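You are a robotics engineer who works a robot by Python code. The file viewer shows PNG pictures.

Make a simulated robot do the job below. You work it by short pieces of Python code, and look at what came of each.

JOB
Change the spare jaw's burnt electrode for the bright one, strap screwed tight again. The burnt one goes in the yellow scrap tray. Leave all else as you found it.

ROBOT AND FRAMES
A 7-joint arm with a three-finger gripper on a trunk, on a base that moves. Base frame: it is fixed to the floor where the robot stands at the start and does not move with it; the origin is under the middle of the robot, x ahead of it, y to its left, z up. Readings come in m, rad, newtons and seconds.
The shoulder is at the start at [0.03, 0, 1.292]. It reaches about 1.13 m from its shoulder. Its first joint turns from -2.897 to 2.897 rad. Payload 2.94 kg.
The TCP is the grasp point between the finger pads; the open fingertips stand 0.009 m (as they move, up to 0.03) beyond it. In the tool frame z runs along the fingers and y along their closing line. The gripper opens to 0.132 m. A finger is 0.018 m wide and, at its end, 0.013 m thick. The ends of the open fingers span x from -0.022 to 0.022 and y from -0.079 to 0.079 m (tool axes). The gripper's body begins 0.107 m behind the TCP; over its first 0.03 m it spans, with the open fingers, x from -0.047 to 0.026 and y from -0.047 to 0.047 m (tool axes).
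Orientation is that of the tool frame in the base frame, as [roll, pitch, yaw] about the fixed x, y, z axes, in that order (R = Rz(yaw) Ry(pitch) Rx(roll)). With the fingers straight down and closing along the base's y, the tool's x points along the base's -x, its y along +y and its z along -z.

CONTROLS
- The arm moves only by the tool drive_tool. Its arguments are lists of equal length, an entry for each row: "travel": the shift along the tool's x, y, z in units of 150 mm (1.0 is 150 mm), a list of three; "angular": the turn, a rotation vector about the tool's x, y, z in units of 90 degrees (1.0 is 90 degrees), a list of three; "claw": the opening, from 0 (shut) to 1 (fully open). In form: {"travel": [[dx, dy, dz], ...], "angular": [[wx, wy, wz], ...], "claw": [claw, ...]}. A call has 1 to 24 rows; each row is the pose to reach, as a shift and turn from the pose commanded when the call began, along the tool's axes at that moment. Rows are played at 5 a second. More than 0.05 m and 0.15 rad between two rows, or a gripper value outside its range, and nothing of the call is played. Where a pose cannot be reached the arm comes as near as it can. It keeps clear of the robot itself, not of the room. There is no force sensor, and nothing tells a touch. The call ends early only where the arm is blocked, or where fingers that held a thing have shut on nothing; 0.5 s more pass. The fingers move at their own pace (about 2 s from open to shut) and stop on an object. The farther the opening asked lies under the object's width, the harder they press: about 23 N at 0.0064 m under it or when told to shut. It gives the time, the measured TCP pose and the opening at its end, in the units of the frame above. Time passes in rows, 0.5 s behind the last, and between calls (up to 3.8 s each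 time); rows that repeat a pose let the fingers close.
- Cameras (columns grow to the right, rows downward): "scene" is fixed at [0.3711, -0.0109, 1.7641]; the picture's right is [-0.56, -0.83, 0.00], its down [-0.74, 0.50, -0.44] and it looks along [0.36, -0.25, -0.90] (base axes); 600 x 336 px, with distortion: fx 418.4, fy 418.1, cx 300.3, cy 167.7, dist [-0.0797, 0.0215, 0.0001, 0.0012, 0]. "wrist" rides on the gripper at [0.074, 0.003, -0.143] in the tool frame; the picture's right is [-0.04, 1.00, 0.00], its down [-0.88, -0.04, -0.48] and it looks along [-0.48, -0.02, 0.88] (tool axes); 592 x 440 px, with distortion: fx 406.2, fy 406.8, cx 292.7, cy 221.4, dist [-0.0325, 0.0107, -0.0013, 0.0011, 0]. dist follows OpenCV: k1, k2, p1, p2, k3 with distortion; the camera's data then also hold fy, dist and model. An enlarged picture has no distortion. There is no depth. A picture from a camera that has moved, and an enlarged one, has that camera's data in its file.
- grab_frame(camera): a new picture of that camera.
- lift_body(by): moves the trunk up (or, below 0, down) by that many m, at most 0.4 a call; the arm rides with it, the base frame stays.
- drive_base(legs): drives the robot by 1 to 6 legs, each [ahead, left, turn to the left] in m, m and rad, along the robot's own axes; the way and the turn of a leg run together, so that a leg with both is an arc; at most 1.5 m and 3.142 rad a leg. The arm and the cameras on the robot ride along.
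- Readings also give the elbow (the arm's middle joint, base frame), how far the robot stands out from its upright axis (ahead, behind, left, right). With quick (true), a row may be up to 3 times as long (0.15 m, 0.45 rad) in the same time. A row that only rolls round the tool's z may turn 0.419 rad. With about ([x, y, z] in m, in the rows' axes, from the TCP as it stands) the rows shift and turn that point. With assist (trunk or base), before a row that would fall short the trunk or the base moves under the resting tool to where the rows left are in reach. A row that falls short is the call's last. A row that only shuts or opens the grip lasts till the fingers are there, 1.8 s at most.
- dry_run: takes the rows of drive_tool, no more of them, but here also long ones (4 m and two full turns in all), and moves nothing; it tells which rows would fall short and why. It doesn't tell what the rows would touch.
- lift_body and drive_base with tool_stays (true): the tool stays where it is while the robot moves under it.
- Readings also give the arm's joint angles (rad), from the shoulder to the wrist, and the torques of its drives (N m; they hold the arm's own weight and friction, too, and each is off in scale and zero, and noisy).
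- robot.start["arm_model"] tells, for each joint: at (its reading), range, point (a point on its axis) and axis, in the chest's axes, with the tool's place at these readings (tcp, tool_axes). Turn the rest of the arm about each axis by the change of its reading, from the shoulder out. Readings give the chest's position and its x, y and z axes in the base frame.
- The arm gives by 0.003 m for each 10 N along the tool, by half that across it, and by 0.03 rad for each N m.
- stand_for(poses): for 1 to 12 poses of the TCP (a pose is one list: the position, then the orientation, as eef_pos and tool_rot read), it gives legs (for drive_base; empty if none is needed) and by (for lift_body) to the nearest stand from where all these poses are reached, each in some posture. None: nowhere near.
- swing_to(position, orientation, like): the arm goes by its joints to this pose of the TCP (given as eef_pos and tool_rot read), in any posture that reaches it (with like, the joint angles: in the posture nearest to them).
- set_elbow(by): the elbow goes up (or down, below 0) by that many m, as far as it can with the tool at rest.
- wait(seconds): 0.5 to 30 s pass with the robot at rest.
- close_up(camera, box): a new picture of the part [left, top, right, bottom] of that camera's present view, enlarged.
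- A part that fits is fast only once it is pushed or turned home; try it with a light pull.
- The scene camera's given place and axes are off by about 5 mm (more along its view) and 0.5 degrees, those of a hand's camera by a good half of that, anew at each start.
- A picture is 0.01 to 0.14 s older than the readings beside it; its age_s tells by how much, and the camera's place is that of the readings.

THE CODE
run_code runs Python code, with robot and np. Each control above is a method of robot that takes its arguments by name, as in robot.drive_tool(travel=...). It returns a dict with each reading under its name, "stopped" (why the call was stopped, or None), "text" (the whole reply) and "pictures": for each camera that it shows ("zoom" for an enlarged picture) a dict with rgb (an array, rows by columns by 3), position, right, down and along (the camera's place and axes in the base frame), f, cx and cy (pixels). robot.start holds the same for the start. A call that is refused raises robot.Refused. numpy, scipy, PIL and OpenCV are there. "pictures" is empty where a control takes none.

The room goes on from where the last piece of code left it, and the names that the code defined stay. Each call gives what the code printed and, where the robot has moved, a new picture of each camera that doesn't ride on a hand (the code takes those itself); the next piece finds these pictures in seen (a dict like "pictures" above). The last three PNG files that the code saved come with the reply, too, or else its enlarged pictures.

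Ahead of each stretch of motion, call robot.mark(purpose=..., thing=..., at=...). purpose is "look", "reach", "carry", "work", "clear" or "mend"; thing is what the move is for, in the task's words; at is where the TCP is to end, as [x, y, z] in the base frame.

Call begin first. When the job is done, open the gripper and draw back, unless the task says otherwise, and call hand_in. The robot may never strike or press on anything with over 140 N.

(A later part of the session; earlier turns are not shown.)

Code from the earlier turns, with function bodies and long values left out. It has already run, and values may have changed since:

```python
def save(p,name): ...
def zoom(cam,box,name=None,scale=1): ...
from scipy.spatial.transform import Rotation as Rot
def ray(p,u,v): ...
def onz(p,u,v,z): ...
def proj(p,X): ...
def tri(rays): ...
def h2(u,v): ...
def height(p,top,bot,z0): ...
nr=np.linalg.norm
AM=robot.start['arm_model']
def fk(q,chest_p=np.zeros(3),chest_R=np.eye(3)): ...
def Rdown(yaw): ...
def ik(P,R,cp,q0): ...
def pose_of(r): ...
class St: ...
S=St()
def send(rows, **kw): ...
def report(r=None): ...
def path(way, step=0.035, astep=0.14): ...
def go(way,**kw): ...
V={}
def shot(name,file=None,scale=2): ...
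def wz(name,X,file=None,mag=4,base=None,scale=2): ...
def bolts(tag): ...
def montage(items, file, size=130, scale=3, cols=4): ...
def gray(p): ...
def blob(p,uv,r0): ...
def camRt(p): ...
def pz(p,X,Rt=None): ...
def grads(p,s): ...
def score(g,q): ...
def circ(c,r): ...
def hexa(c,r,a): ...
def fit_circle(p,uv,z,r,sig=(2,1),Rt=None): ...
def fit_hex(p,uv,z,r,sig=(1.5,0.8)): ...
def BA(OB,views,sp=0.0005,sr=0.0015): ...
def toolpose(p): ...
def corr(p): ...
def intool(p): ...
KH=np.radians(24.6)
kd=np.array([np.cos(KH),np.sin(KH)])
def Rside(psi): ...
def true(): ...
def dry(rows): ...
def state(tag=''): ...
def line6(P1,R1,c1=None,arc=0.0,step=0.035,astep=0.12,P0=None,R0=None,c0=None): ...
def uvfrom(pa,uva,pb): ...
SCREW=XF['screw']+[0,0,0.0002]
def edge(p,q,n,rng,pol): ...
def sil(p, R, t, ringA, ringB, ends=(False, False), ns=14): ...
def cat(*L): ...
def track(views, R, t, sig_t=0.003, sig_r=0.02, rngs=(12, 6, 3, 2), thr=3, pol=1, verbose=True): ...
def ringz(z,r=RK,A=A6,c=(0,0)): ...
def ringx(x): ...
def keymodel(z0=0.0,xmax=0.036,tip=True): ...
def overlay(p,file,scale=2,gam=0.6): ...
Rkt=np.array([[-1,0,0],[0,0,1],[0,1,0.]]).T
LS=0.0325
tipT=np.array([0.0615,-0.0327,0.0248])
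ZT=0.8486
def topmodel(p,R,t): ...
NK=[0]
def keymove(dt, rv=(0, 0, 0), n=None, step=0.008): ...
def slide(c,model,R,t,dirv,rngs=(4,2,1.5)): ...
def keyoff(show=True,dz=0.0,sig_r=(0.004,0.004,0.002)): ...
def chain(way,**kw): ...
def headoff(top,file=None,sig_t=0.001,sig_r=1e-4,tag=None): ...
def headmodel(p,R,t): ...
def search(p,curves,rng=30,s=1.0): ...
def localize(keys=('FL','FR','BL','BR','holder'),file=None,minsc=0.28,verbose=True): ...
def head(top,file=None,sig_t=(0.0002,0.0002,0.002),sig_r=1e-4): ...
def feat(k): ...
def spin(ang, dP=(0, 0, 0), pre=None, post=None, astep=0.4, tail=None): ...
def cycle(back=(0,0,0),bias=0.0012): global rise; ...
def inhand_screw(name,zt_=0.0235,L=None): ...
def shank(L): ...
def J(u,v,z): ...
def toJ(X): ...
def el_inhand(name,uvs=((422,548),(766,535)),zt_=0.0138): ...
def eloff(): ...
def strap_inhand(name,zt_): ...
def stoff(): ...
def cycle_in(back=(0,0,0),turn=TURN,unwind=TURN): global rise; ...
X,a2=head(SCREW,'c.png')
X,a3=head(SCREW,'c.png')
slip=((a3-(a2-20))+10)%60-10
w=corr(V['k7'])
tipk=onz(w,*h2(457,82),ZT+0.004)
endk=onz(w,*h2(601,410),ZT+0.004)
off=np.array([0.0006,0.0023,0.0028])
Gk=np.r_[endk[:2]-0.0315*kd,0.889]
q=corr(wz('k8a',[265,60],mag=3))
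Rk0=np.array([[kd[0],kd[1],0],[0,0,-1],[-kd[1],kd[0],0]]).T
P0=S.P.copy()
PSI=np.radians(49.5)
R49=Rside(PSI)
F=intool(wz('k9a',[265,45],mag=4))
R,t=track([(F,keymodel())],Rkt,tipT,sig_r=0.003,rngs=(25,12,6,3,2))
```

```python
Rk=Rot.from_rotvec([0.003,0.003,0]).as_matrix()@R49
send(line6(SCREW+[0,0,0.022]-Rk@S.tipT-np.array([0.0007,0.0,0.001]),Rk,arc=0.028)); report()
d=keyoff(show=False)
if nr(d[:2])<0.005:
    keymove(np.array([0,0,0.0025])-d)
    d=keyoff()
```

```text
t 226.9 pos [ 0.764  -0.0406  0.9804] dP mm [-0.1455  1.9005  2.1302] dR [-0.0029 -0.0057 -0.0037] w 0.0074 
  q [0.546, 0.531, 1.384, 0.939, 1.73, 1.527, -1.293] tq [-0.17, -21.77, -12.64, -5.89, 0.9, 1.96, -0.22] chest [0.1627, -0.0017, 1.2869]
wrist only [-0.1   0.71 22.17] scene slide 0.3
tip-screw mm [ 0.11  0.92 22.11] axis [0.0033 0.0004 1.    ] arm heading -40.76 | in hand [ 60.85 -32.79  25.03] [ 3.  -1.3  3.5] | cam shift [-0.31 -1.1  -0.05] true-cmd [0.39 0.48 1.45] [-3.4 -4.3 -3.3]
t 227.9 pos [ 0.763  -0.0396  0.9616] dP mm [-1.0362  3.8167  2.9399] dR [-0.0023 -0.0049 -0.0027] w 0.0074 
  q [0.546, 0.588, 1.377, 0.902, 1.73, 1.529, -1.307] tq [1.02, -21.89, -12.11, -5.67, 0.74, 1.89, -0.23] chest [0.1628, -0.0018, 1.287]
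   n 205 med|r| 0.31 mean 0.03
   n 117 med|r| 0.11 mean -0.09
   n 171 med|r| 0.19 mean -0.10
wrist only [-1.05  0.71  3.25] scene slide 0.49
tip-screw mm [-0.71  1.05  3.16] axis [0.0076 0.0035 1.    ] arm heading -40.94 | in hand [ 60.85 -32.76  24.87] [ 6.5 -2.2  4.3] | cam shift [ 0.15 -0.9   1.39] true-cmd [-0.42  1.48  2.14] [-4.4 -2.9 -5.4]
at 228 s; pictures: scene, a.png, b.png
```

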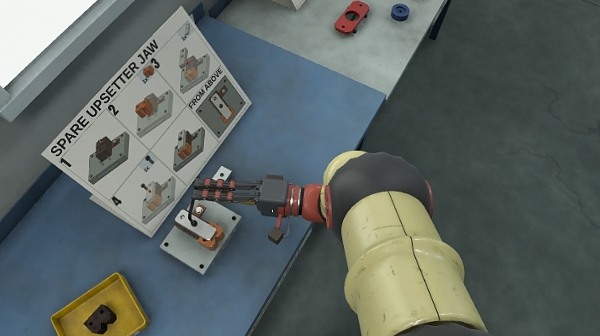

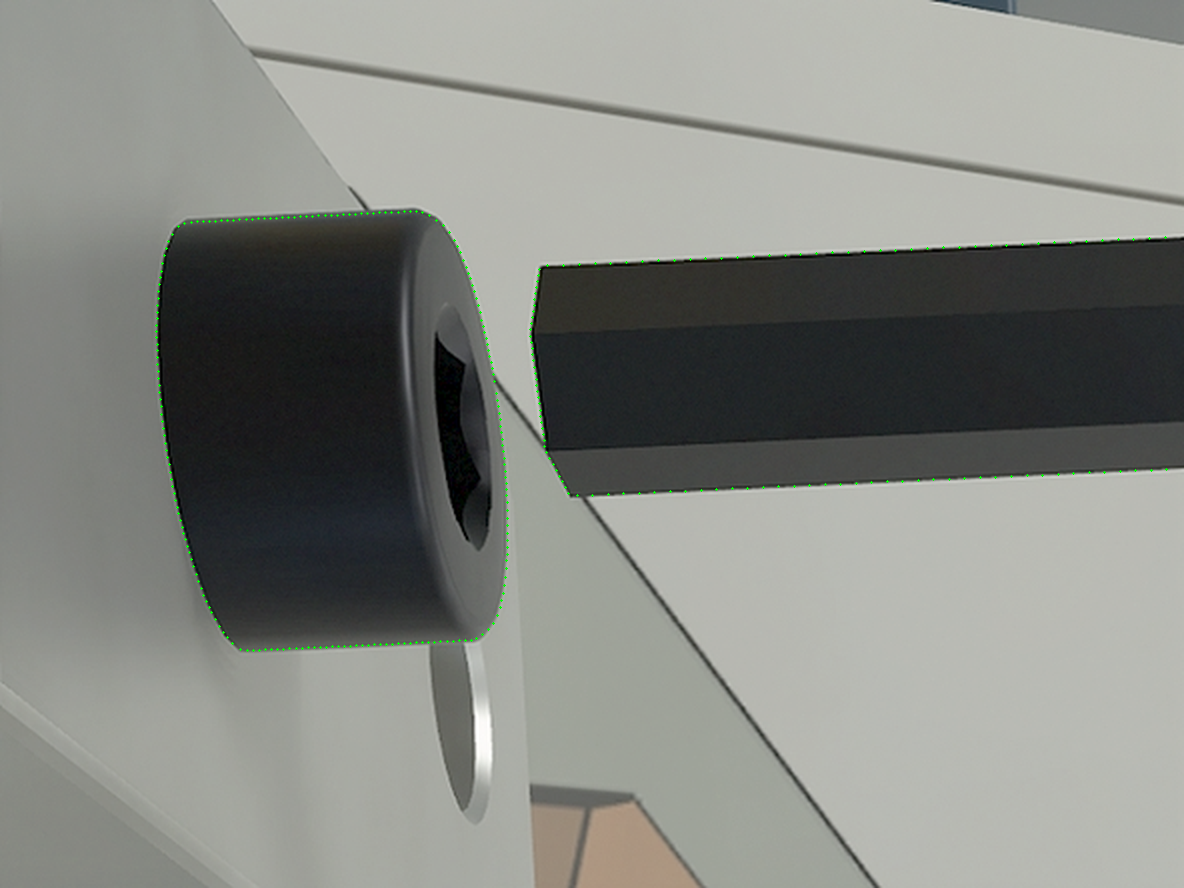

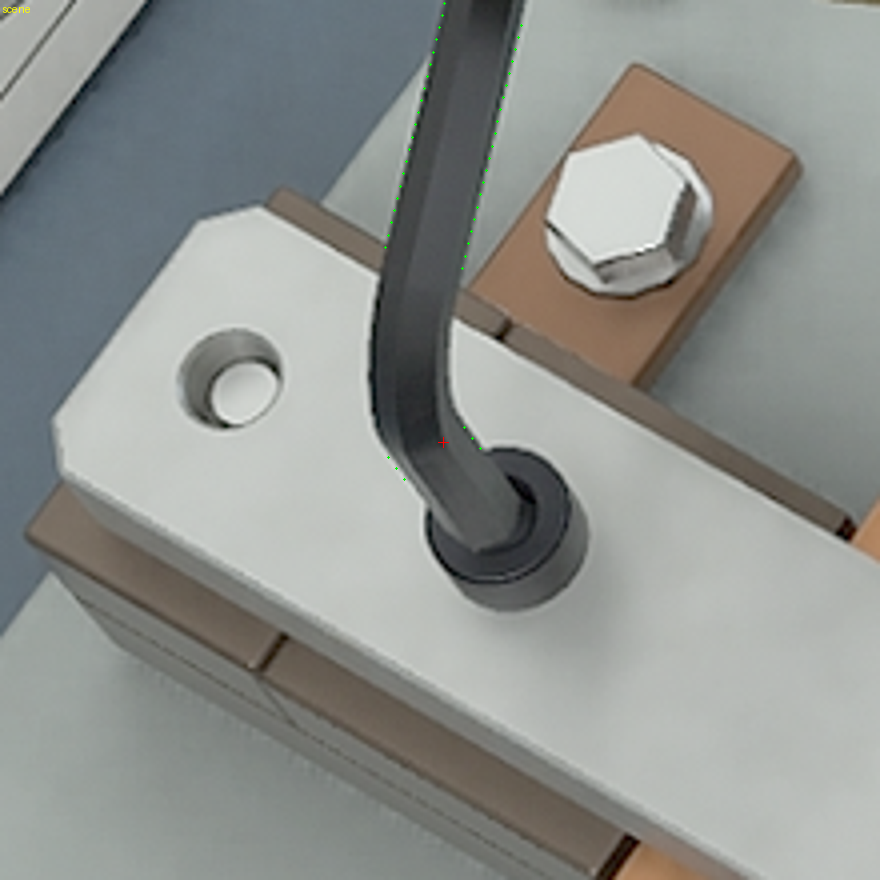

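```python
keymove([0.0004,-0.0005,-0.0015],n=2)
d=keyoff()
```

```text
t 228.5 pos [ 0.764  -0.0415  0.9605] dP mm [-0.4362  2.4167  3.3399] dR [-0.0023 -0.0049 -0.0027] w 0.0074 
  q [0.548, 0.593, 1.375, 0.899, 1.73, 1.531, -1.307] tq [0.63, -22.19, -12.09, -5.78, 0.82, 1.89, -0.21] chest [0.1628, -0.0018, 1.2869]
   n 188 med|r| 0.28 mean 0.12
   n 117 med|r| 0.20 mean 0.20
   n 171 med|r| 0.21 mean 0.21
wrist only [-1.32 -0.14  1.47] scene slide 1.23
tip-screw mm [-0.46  0.7   1.23] axis [0.0009 0.0026 1.    ] arm heading -40.81 | in hand [ 60.96 -32.86  23.3 ] [3.8 0.2 0.3] | cam shift [ 1.69 -0.67 -0.7 ] true-cmd [-0.06  2.18  1.92] [-2.9 -4.8 -5.6]
at 229 s; pictures: scene, a.png, b.png
```

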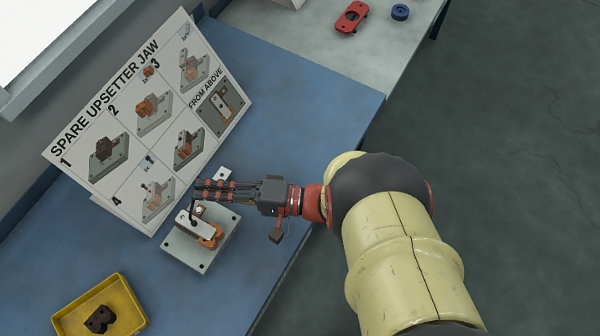

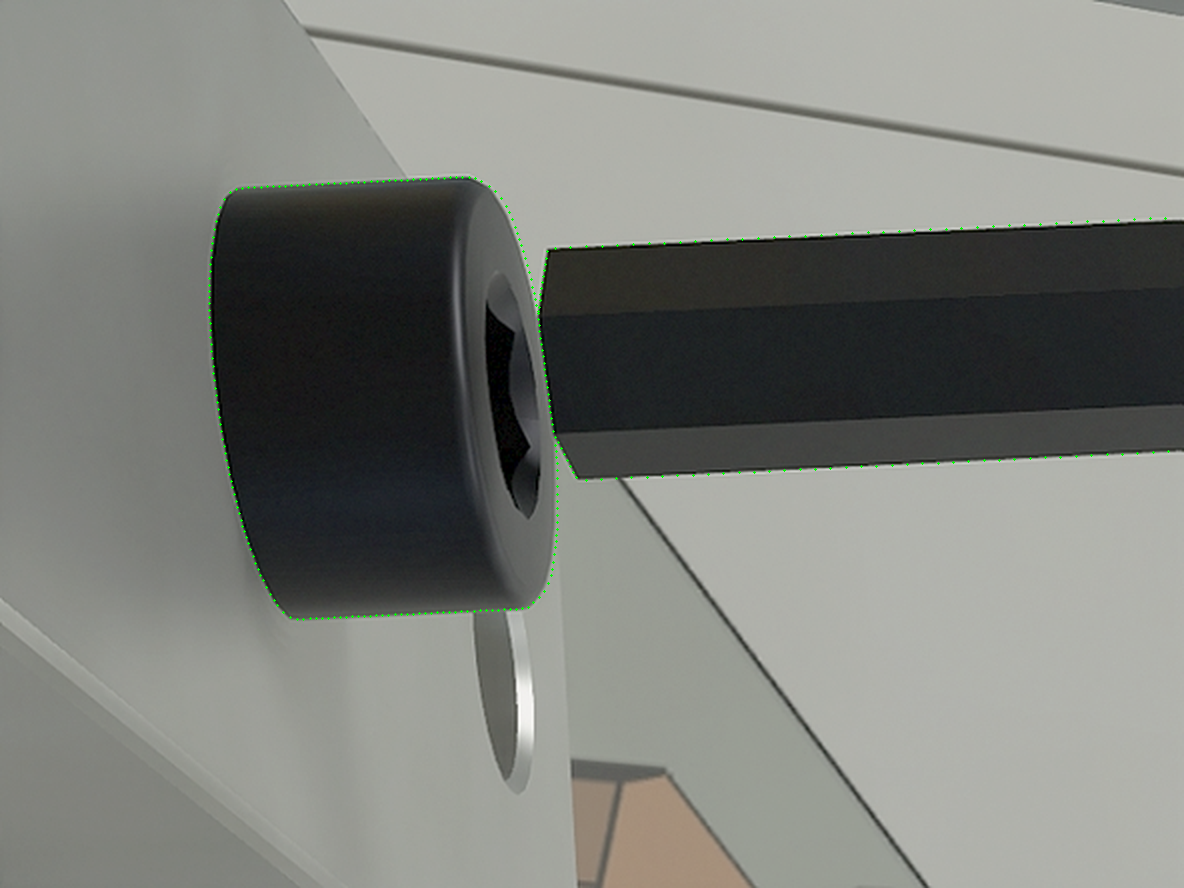

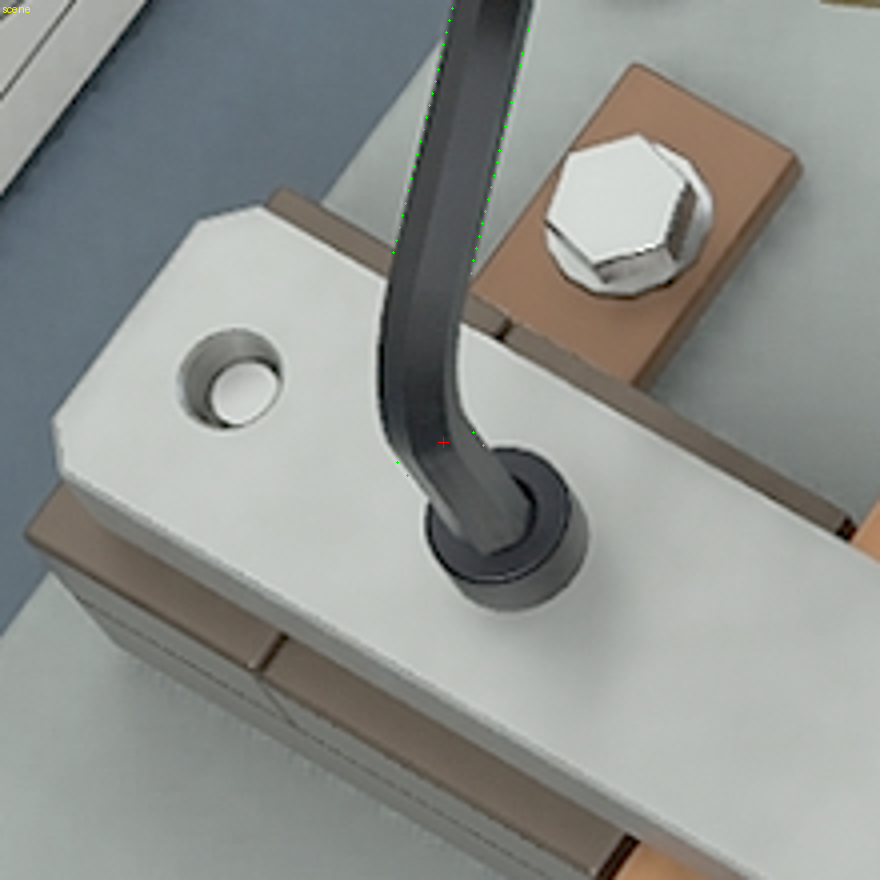

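```python
S.tipT=np.array([0.06085,-0.03276,0.0249])
keymove([0.0004,-0.0006,-0.0003],n=1)
d=keyoff()
if nr(d[:2])<0.0004:
    S.tipT=np.array([0.06085,-0.03276,0.0249])
    keymove([-0.5*d[0],-0.5*d[1],-d[2]-0.0025],n=2)
    d=keyoff()
```

```text
t 229.8 pos [ 0.7632 -0.0426  0.9596] dP mm [-1.6362  1.9167  2.7399] dR [-0.0023 -0.0049 -0.0027] w 0.0074 
  q [0.548, 0.597, 1.375, 0.899, 1.728, 1.529, -1.307] tq [0.81, -22.84, -11.75, -5.32, 0.92, 1.97, -0.34] chest [0.1628, -0.0018, 1.2869]
   n 172 med|r| 0.15 mean 0.01
   n 82 med|r| 0.10 mean -0.01
   n 149 med|r| 0.10 mean 0.00
wrist only [-0.12  0.21  0.77] scene slide -0.41
tip-screw mm [-0.41 -0.07  0.85] axis [0.0036 0.0011 1.    ] arm heading -40.77 | in hand [ 60.87 -32.79  24.57] [4.6 0.1 3.1] | cam shift [ 0.3  -0.53 -0.49] true-cmd [-0.1   2.25  1.43] [-2.7 -4.8 -4.8]
at 230 s; pictures: scene, a.png, b.png
```

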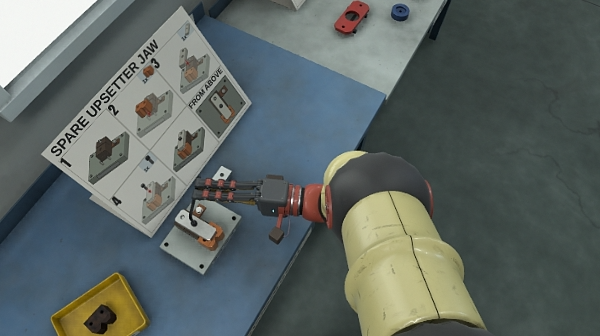

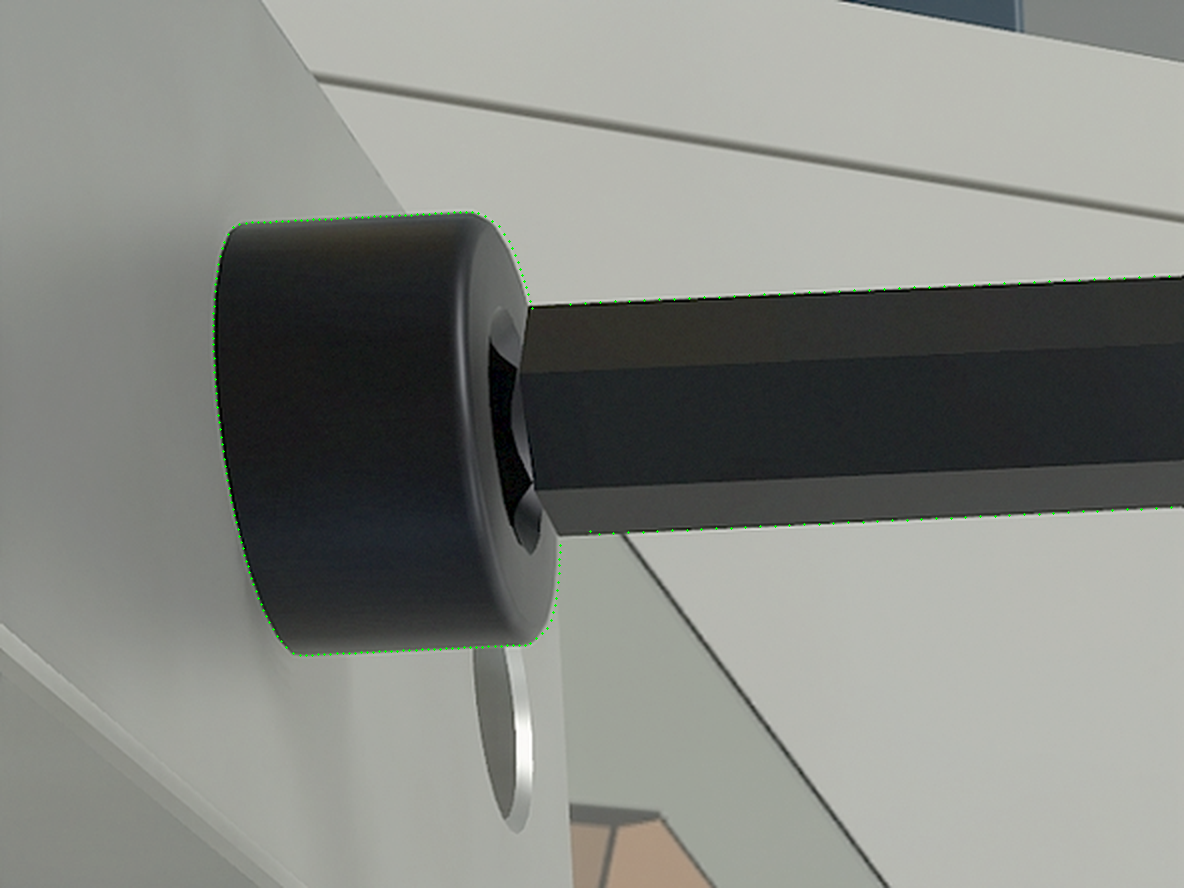

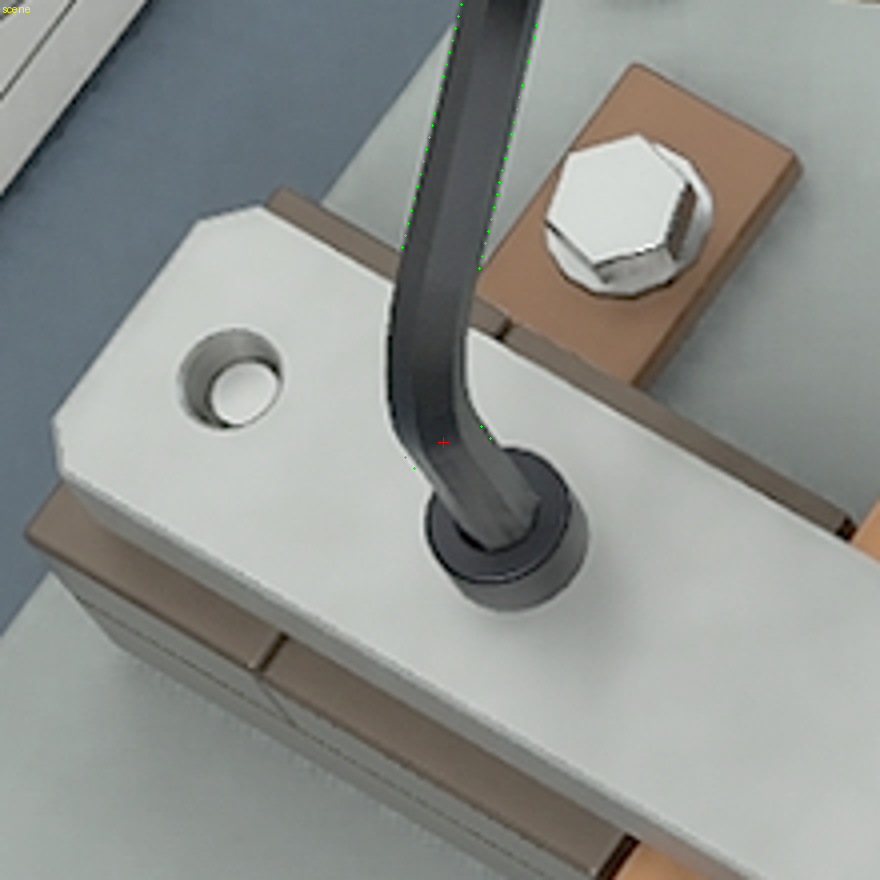

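```python
P0=S.P.copy()
send([(P0+[0.0004,0.0001,-0.0004],S.R.copy(),0),(P0+[0.0004,0.0002,-0.0018],S.R.copy(),0),(P0+[0.0004,0.0003,-0.0033],S.R.copy(),0)]); report()
d=keyoff()
if d[2]<-0.0015:
    keymove([0,0.0003,-0.0045-d[2]],n=1)
    d=keyoff()
```

```text
t 230.8 pos [ 0.7638 -0.0415  0.9575] dP mm [-1.4362  2.7167  3.9399] dR [-0.0015 -0.0056 -0.0037] w 0.0074 
  q [0.548, 0.606, 1.374, 0.892, 1.73, 1.531, -1.309] tq [0.61, -22.7, -11.35, -5.12, 0.59, 1.88, -0.35] chest [0.1628, -0.0018, 1.2869]
   n 174 med|r| 0.20 mean 0.01
   n 84 med|r| 0.10 mean 0.00
   n 150 med|r| 0.10 mean 0.00
wrist only [ 0.45  0.51 -1.92] scene slide -0.51
tip-screw mm [ 0.09  0.16 -1.82] axis [0.0051 0.0014 1.    ] arm heading -40.81 | in hand [ 60.92 -32.7   24.74] [5.  0.1 4.7] | cam shift [ 0.42  0.13 -0.15] true-cmd [-0.04  2.11  2.02] [-3.7 -4.8 -5.5]
t 231.4 pos [ 0.7641 -0.0408  0.9539] dP mm [-1.1362  3.1167  3.0245] dR [-0.0015 -0.0056 -0.0007] w 0.0074 
  q [0.548, 0.618, 1.37, 0.883, 1.726, 1.532, -1.309] tq [0.76, -21.84, -10.51, -4.85, 0.31, 2.0, -0.24] chest [0.1631, -0.0018, 1.2869]
   n 173 med|r| 0.17 mean 0.00
   n 84 med|r| 0.10 mean 0.00
   n 150 med|r| 0.10 mean 0.00
wrist only [ 0.49  0.62 -4.7 ] scene slide -0.81
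tip-screw mm [-0.08  0.06 -4.54] axis [0.0039 0.0008 1.    ] arm heading -40.63 | in hand [ 60.91 -32.73  24.76] [ 4.9 -0.   4.5] | cam shift [ 0.08  0.03 -0.7 ] true-cmd [0.13 1.98 1.93] [-3.  -5.7 -2.3]
at 231 s; pictures: scene, a.png, b.png
```

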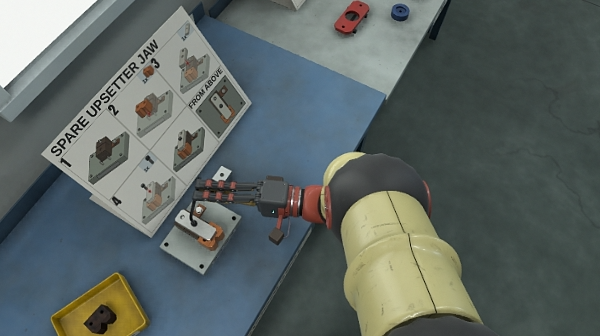

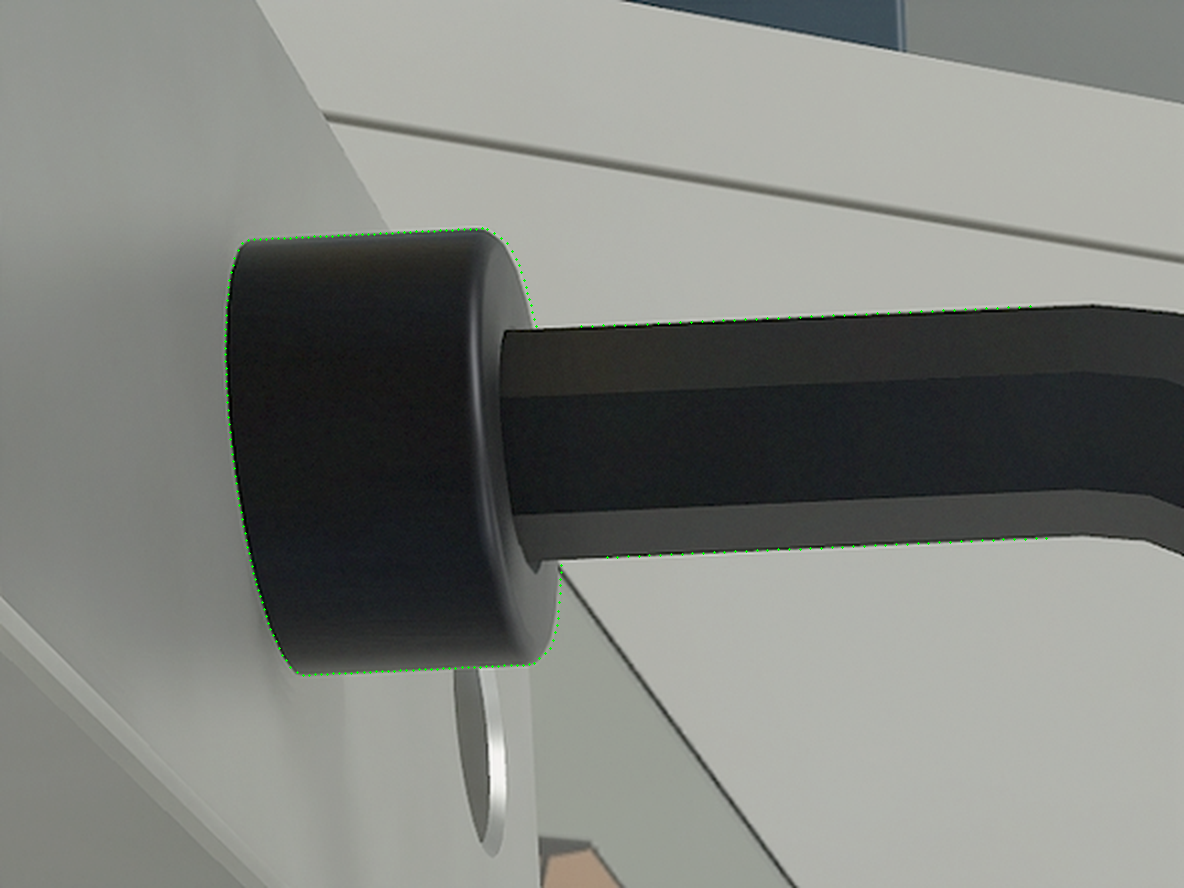

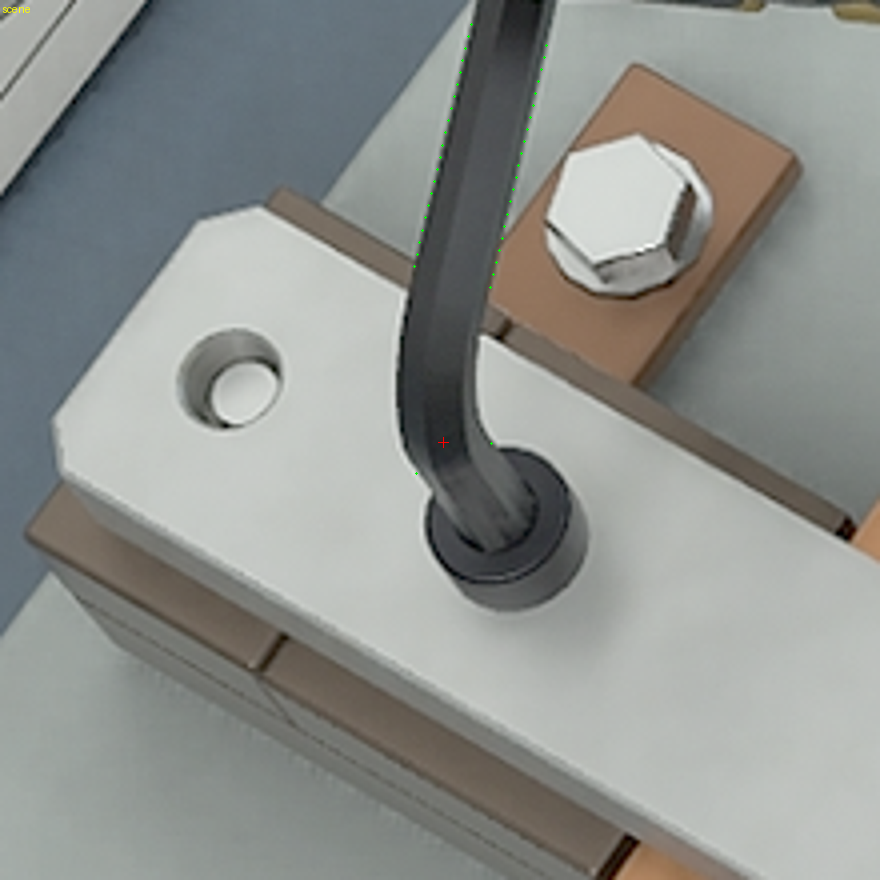

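```python
def frames(o):
    q=o['joint angles']; cp=np.array(o['chest position']); cR=np.array(o['chest axes']).T
    R=np.eye(3);t=np.zeros(3);A=[];Pt=[];Rs=[]
    for i in range(7):
        a=np.array(AM['axis'][i]);a/=nr(a);pt=np.array(AM['point'][i])
        A.append(cR@R@a);Pt.append(cp+cR@(R@pt+t))
        Ri=Rot.from_rotvec(a*(q[i]-AM['at'][i])).as_matrix(); t=t+R@(pt-Ri@pt);R=R@Ri; Rs.append(cR@R)
    return np.array(A),np.array(Pt),Rs
def reg(o):
    A,Pt,Rs=frames(o); Y=np.zeros((7,21))
    for i in range(7):
        for j in range(i,7): Y[i,3*j:3*j+3]=np.cross([0,0,9.81],A[i])@Rs[j]
    return np.c_[Y,np.eye(7)]
free=[o for P,R,o in S.log if (o['gripper_width']>0.0202 and not(0.029<o['gripper_width']<0.031) and not(0.049<o['gripper_width']<0.0505)) or round(o['time'],1) in (21.0,25.2,26.3,27.9,34.2,222.5,226.9,227.9,228.5,229.8)]
sg=np.array([0.5,0.6,0.4,0.3,0.1,0.1,0.05])
Y=np.vstack([reg(o)/sg[:,None] for o in free]); b=np.concatenate([np.array(o['joint torques'])/sg for o in free])
th=np.linalg.solve(Y.T@Y+0.1*np.eye(28),Y.T@b); sg2=((Y@th-b).reshape(-1,7)*sg).std(0); print(len(free),sg2)
def wrench(o):
    A,Pt,_=frames(o); dt=np.array(o['joint torques'])-reg(o)@th
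    Jt=np.c_[np.cross(A,SCREW-Pt),A]/sg2[:,None]; C=np.linalg.inv(Jt.T@Jt+np.diag([1/400]*3+[1/0.25,1/0.25,1/4]))
    w=C@Jt.T@(dt/sg2); return 't %.1f F %s M %s +-%.2f'%(o['time'],w[:3].round(1),w[3:].round(2),np.sqrt(C[5,5]))
for P,R,o in S.log:
    if 26<o['time']<35 or 212<o['time']<214 or o['time']>229: print(wrench(o))
Rn=Rot.from_rotvec([0,0,np.radians(-25)]).as_matrix()@S.R
robot.mark(purpose='work',thing='strap screw',at=(S.P+S.R@S.tipT-Rn@S.tipT).tolist())
S.tipT=np.array([0.0609,-0.03273,0.0247]); PIV=S.tipT.copy()
keymove([0,0,0],rv=[0,0,np.radians(-9)],n=4); print(wrench(S.last))
d=keyoff(sig_r=(0.02,0.02,0.02))
```

```text
42 [0.4507 0.3549 0.2585 0.2038 0.0721 0.0674 0.0459]
t 26.3 F [-1.2  0.3  1.2] M [-0.37  0.14 -0.4 ] +-0.23
t 27.9 F [-1.9 -0.4  1. ] M [-0.2   0.05 -0.32] +-0.23
t 28.5 F [-2.3  0.7  1.3] M [-0.5   0.25 -0.28] +-0.23
t 29.5 F [-0.7  3.1 -2.3] M [-0.01  0.02  0.34] +-0.25
t 31.0 F [-0.7  0.7 -0.6] M [0.21 0.19 0.82] +-0.28
t 32.7 F [-2.6  0.4 -1.9] M [0.11 0.14 0.26] +-0.32
t 34.2 F [-0.3  1.3  0.9] M [-0.31 -0.15 -0.03] +-0.31
t 212.4 F [-0.2  5.9  1. ] M [ 0.17 -0.25  0.06] +-0.05
t 213.3 F [1.9 3.2 0.5] M [-1.02  0.01 -0.32] +-0.05
t 213.8 F [ 1.8 -1.4 -0.7] M [ 0.31 -0.31 -0.18] +-0.04
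t 229.8 F [-1.7 -0.3  1.5] M [-0.35  0.06 -0.51] +-0.22
t 230.8 F [-2.1 -0.2  1.2] M [-0.43  0.12 -0.34] +-0.22
t 231.4 F [-2.8 -0.9 -0.1] M [ 0.03 -0.03 -0.12] +-0.22
t 232.4 pos [ 0.755  -0.0456  0.9539] dP mm [-0.7217  2.3475  3.0245] dR [-0.0047 -0.0072  0.0003] w 0.0074 
  q [0.545, 0.536, 1.447, 0.969, 1.887, 1.517, -1.398] tq [0.9, -20.23, -10.5, -4.6, -0.09, 2.24, -0.06] chest [0.1629, -0.0013, 1.2869]
t 232.4 F [-2.5 -2.4 -0.4] M [ 0.42 -0.12  0.61] +-0.20
   n 168 med|r| 0.12 mean 0.01
   n 84 med|r| 0.10 mean 0.00
   n 149 med|r| 0.10 mean -0.00
wrist only [ 0.56  0.42 -4.62] scene slide -0.48
tip-screw mm [ 0.18  0.15 -4.53] axis [-0.0022  0.0023  1.    ] arm heading -49.89 | in hand [ 60.81 -32.85  24.96] [ 3.  -4.4  2.5] | cam shift [-0.41 -0.42 -0.98] true-cmd [-0.13  1.84  2.31] [-5.6 -8.5 -2.4]
at 232 s; pictures: scene, a.png, b.png
```

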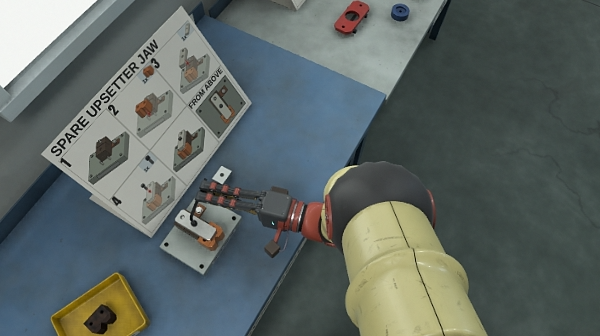

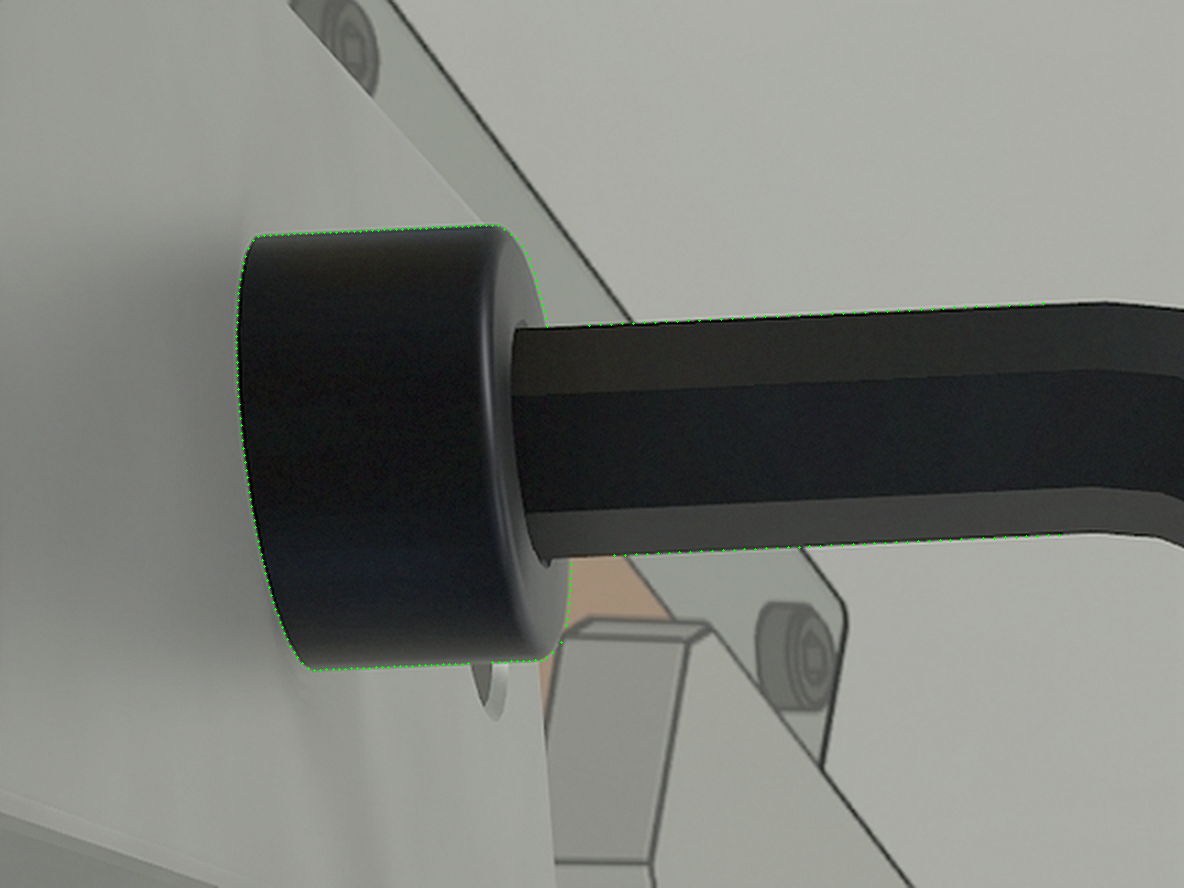

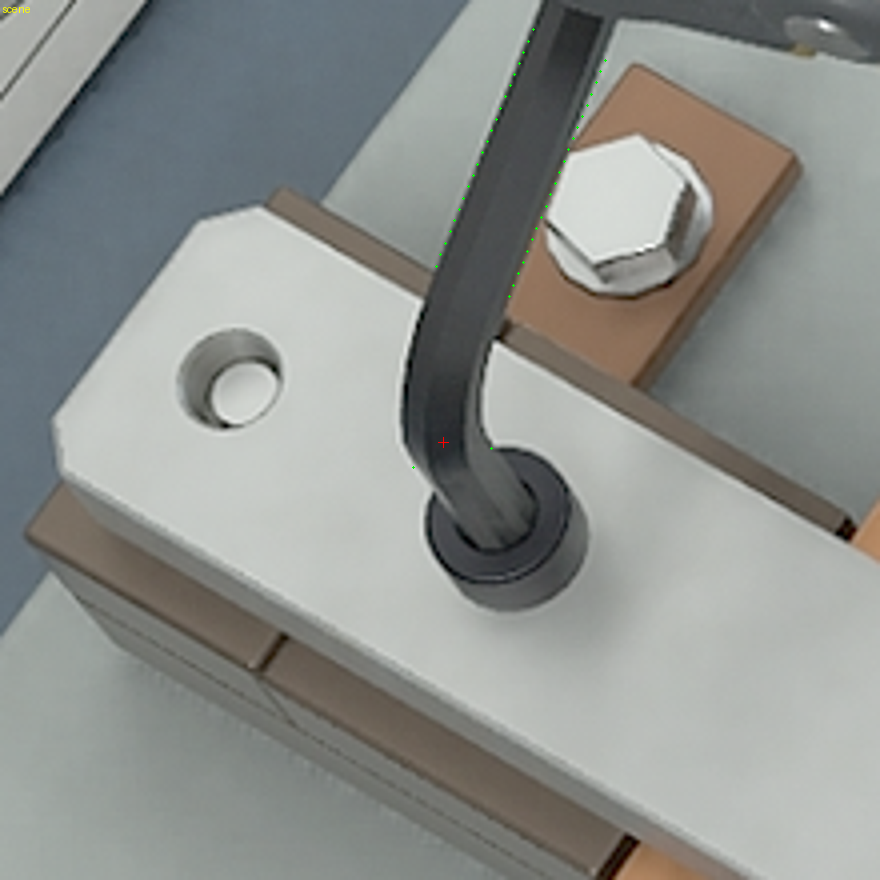

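```python
def tighten(deg,n=4,dt=(0,0,0)):
    keep=S.tipT.copy(); S.tipT=PIV.copy()
    keymove(dt,rv=[0,0,np.radians(-deg)],n=n); print(wrench(S.last)); S.tipT=keep
    d=keyoff(sig_r=(0.02,0.02,0.02)); print('commanded arm heading',np.degrees(np.arctan2(-S.R[1,0],-S.R[0,0])))
    wz('kf%d'%NK[0],[297,195],'c.png',mag=3.5); return d
d=tighten(11)
```

```text
STOPPED stopped in row 4: the held thing left the tool; the commanded pose is now the measured one
time: 233.4
eef_pos: [0.7449, -0.047, 0.9541]
tool_rot: [1.571, -0.001, 2.122]
gripper_width: 0.0001
joint angles: [0.518, 0.463, 1.515, 1.051, 2.068, 1.517, -1.471]
joint torques: [0.13, -19.7, -11.08, -4.67, 0.45, 2.05, -0.33]
elbow: [0.4358, -0.1414, 1.361]
joints allow a turn about the tool's z of: [4.712, -1.571]
trunk travel left (down, up): [-0.353, 0.187]
robot x, y, heading: [0.1549, 0.002, 0.0]
stands out: [0.623, 0.27, 0.27, 0.27]
chest position: [0.1605, -0.0003, 1.2887]
chest axes: [[1.0, -0.0003, -0.0037], [0.0003, 1.0, 0.0006], [0.0037, -0.0006, 1.0]]
stopped in row 4: the held thing left the tool; the commanded pose is now the measured one
t 233.4 pos [ 0.7449 -0.047   0.9541] dP mm [1.4796 3.7784 3.2245] dR [-0.0031 -0.0012  0.0363] w 0.0001 
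  q [0.518, 0.463, 1.515, 1.051, 2.068, 1.517, -1.471] tq [0.13, -19.7, -11.08, -4.67, 0.45, 2.05, -0.33] chest [0.1605, -0.0003, 1.2887]
t 233.4 F [0.1 0.2 0.1] M [-0.03 -0.06 -0.04] +-0.21
   n 170 med|r| 0.11 mean 0.00
   n 28 med|r| 0.80 mean 0.16
   n 58 med|r| 0.73 mean 0.01
wrist only [ 1.43  0.49 -4.07] scene slide 1.89
tip-screw mm [ 3.09  1.32 -4.45] axis [ 0.0245 -0.023   0.9994] arm heading -58.57 | in hand [ 60.44 -32.56  25.09] [ 8.  -1.8 30.8] | cam shift [1.11 1.17 0.35] true-cmd [3.17 2.5  2.24] [-2.9 -0.3 35.7]
commanded arm heading -60.49995966604393
at 235 s; pictures: scene, a.png, b.png, c.png
```

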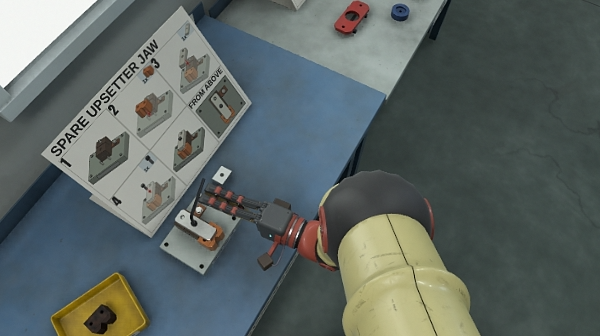

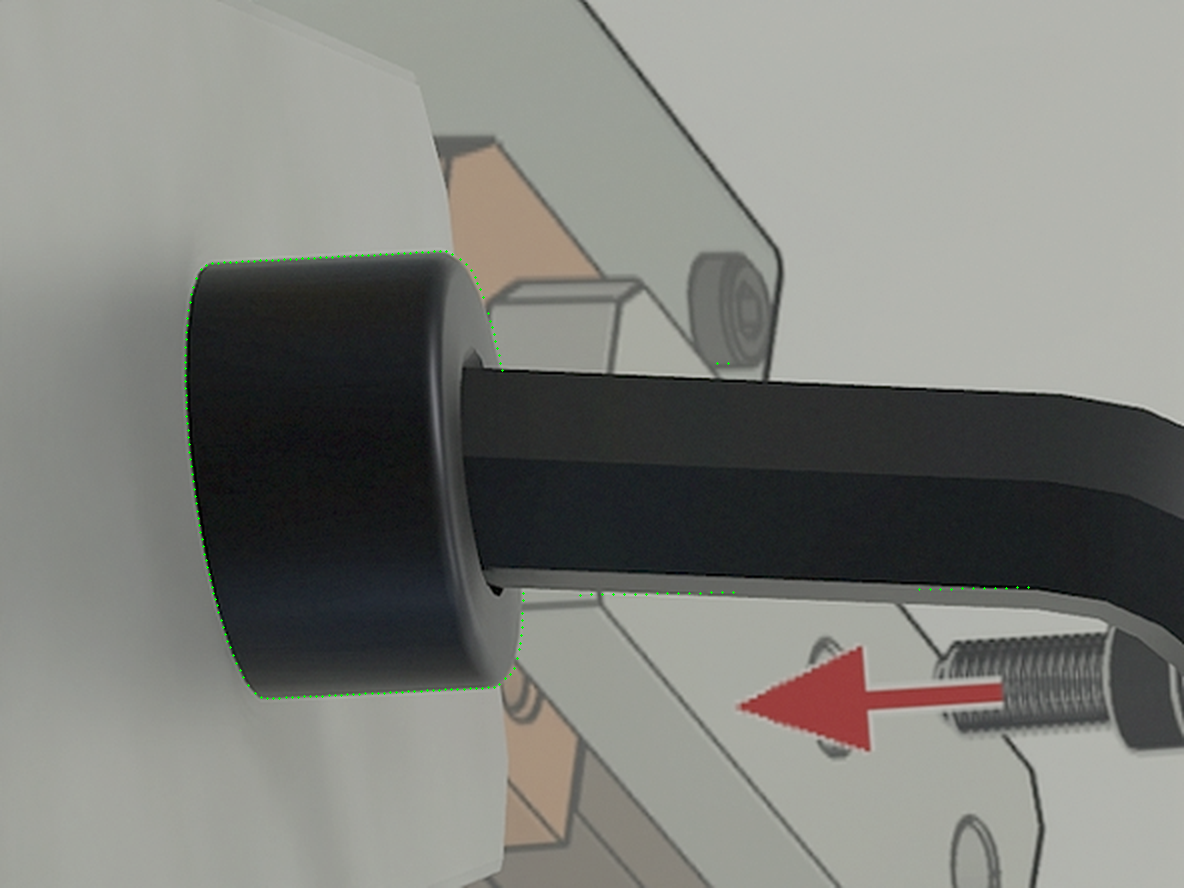

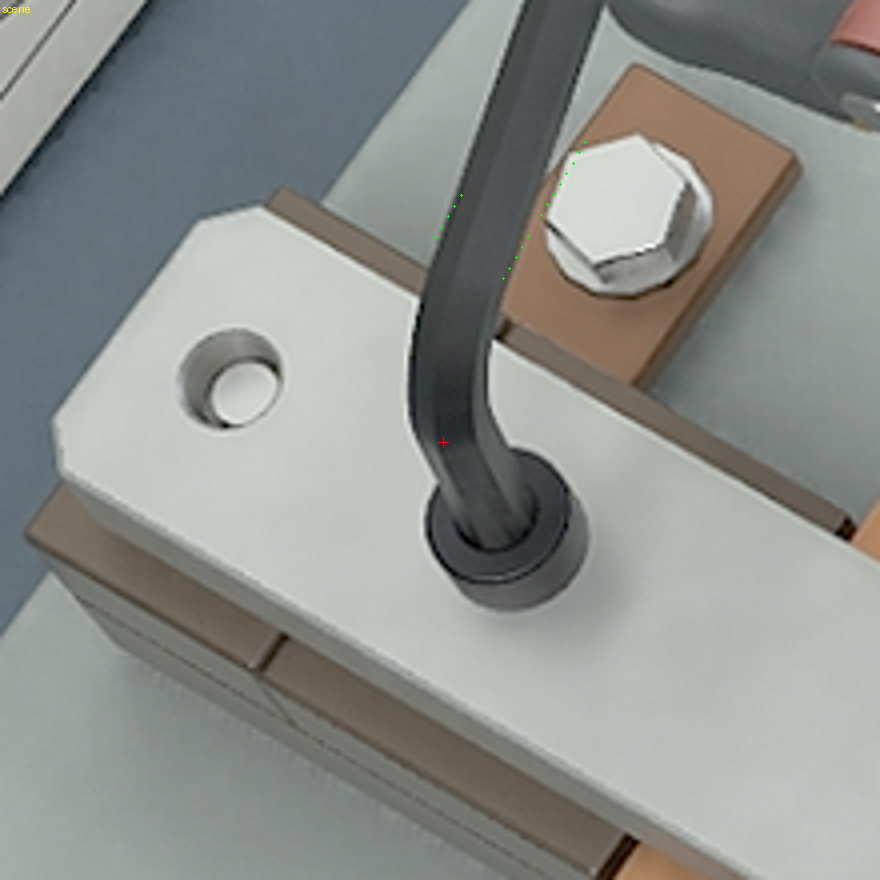

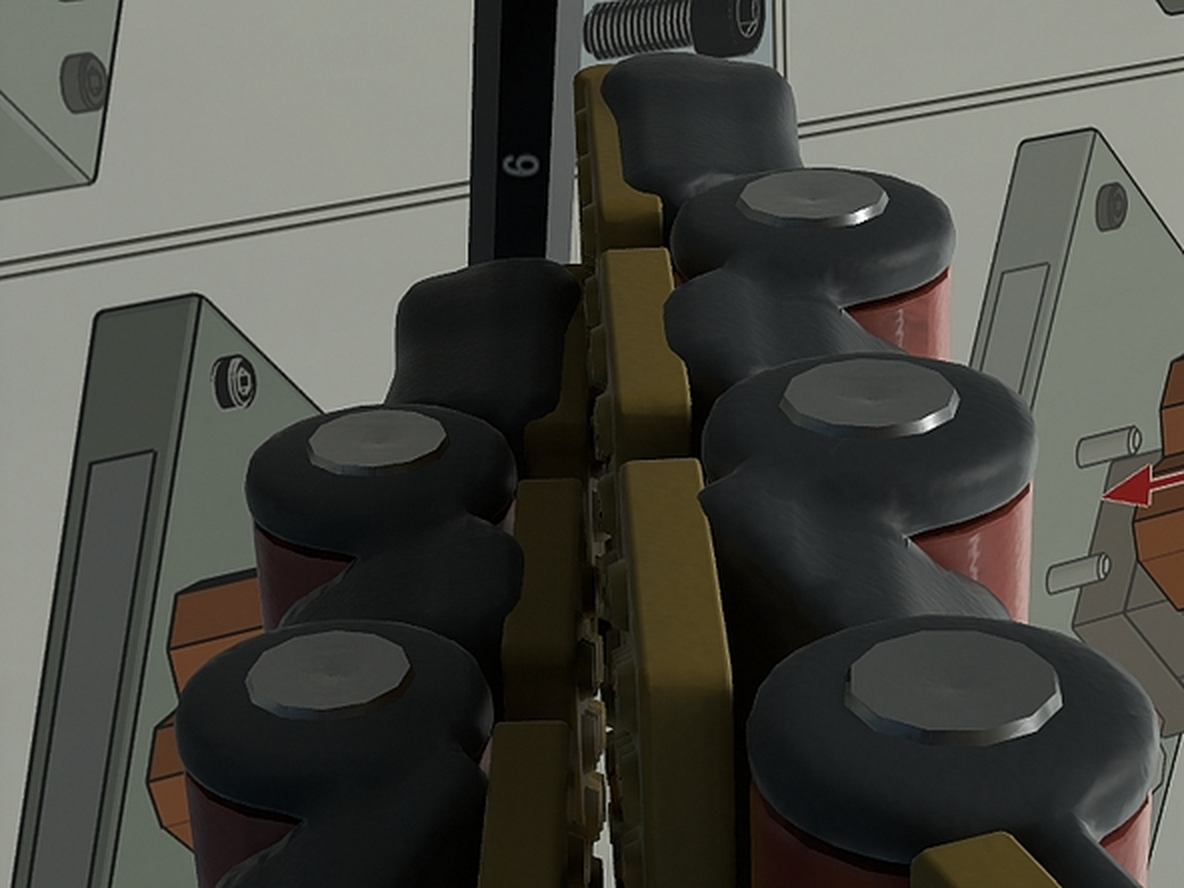

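```python
def keyfree(R0,t0,show=True):
    NK[0]+=1; n='key%d'%NK[0]; top=SCREW
    w=shot(n+'w'); P,Rt=toolpose(w)
    a=corr(wz(n+'s',proj(corr(w),top+[0,0,0.003])[0],mag=6,base=w)); b=corr(wz(n+'k',[262,80],mag=2.6,base=w))
    V['sc_'+n]=zoom('scene',[148,174,248,230]); c=corr(V['sc_'+n])
    R,t=track([(a,headmodel)],np.eye(3),top,sig_t=0.001,sig_r=1e-4,rngs=(35,20,8,3,2),thr=6,verbose=False); sh=top-t
    a['position']=a['position']+sh; b['position']=b['position']+sh; S.tP,S.tR=P+sh,Rt
    R,t=track([(a,keymodel(0.007,tip=False)),(b,keymodel(0.007,xmax=0.045,tip=False)),(c,keymodel(0.019,xmax=0.085,tip=False))],R0,t0,sig_t=0.0003,sig_r=0.05,rngs=(16,10,5,3,2))
    print('tip',((t-top)*1e3).round(2),'short axis',R[:,2],'long axis',R[:,0],'heading',np.degrees(np.arctan2(R[1,0],R[0,0])))
    if show: overlay(b,'a.png'); overlay(c,'b.png')
    return R,t
hd=np.radians(-48); R0=Rot.from_euler('ZY',[hd,np.radians(4.5)]).as_matrix()
RK_,tK=keyfree(R0,SCREW-[0,0,0.0043])
for s in (0.04,0.06,0.08): print(s,S.tR.T@(tK+RK_@[s,0,LS]-S.tP)*1e3)
print(S.tP,S.last['eef_pos'],np.degrees(np.arctan2(S.tR[1,2],S.tR[0,2])))
```

```text
n 84 med|r| 0.10 mean 0.10
   n 135 med|r| 0.10 mean 0.01
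   n 86 med|r| 0.10 mean -0.09
tip [ 0.1   0.28 -4.83] short axis [ 0.0615 -0.0655  0.996 ] long axis [ 0.7052 -0.7033 -0.0898] heading -44.919123938861475
0.04 [19.3538 -4.4901 33.84  ]
0.06 [-0.0172 -6.2546 38.4927]
0.08 [-19.3883  -8.0191  43.1455]
[ 0.7465 -0.0483  0.9531] [0.7449, -0.047, 0.9541] 31.575468980398348
at 235 s; pictures: a.png, b.png
```

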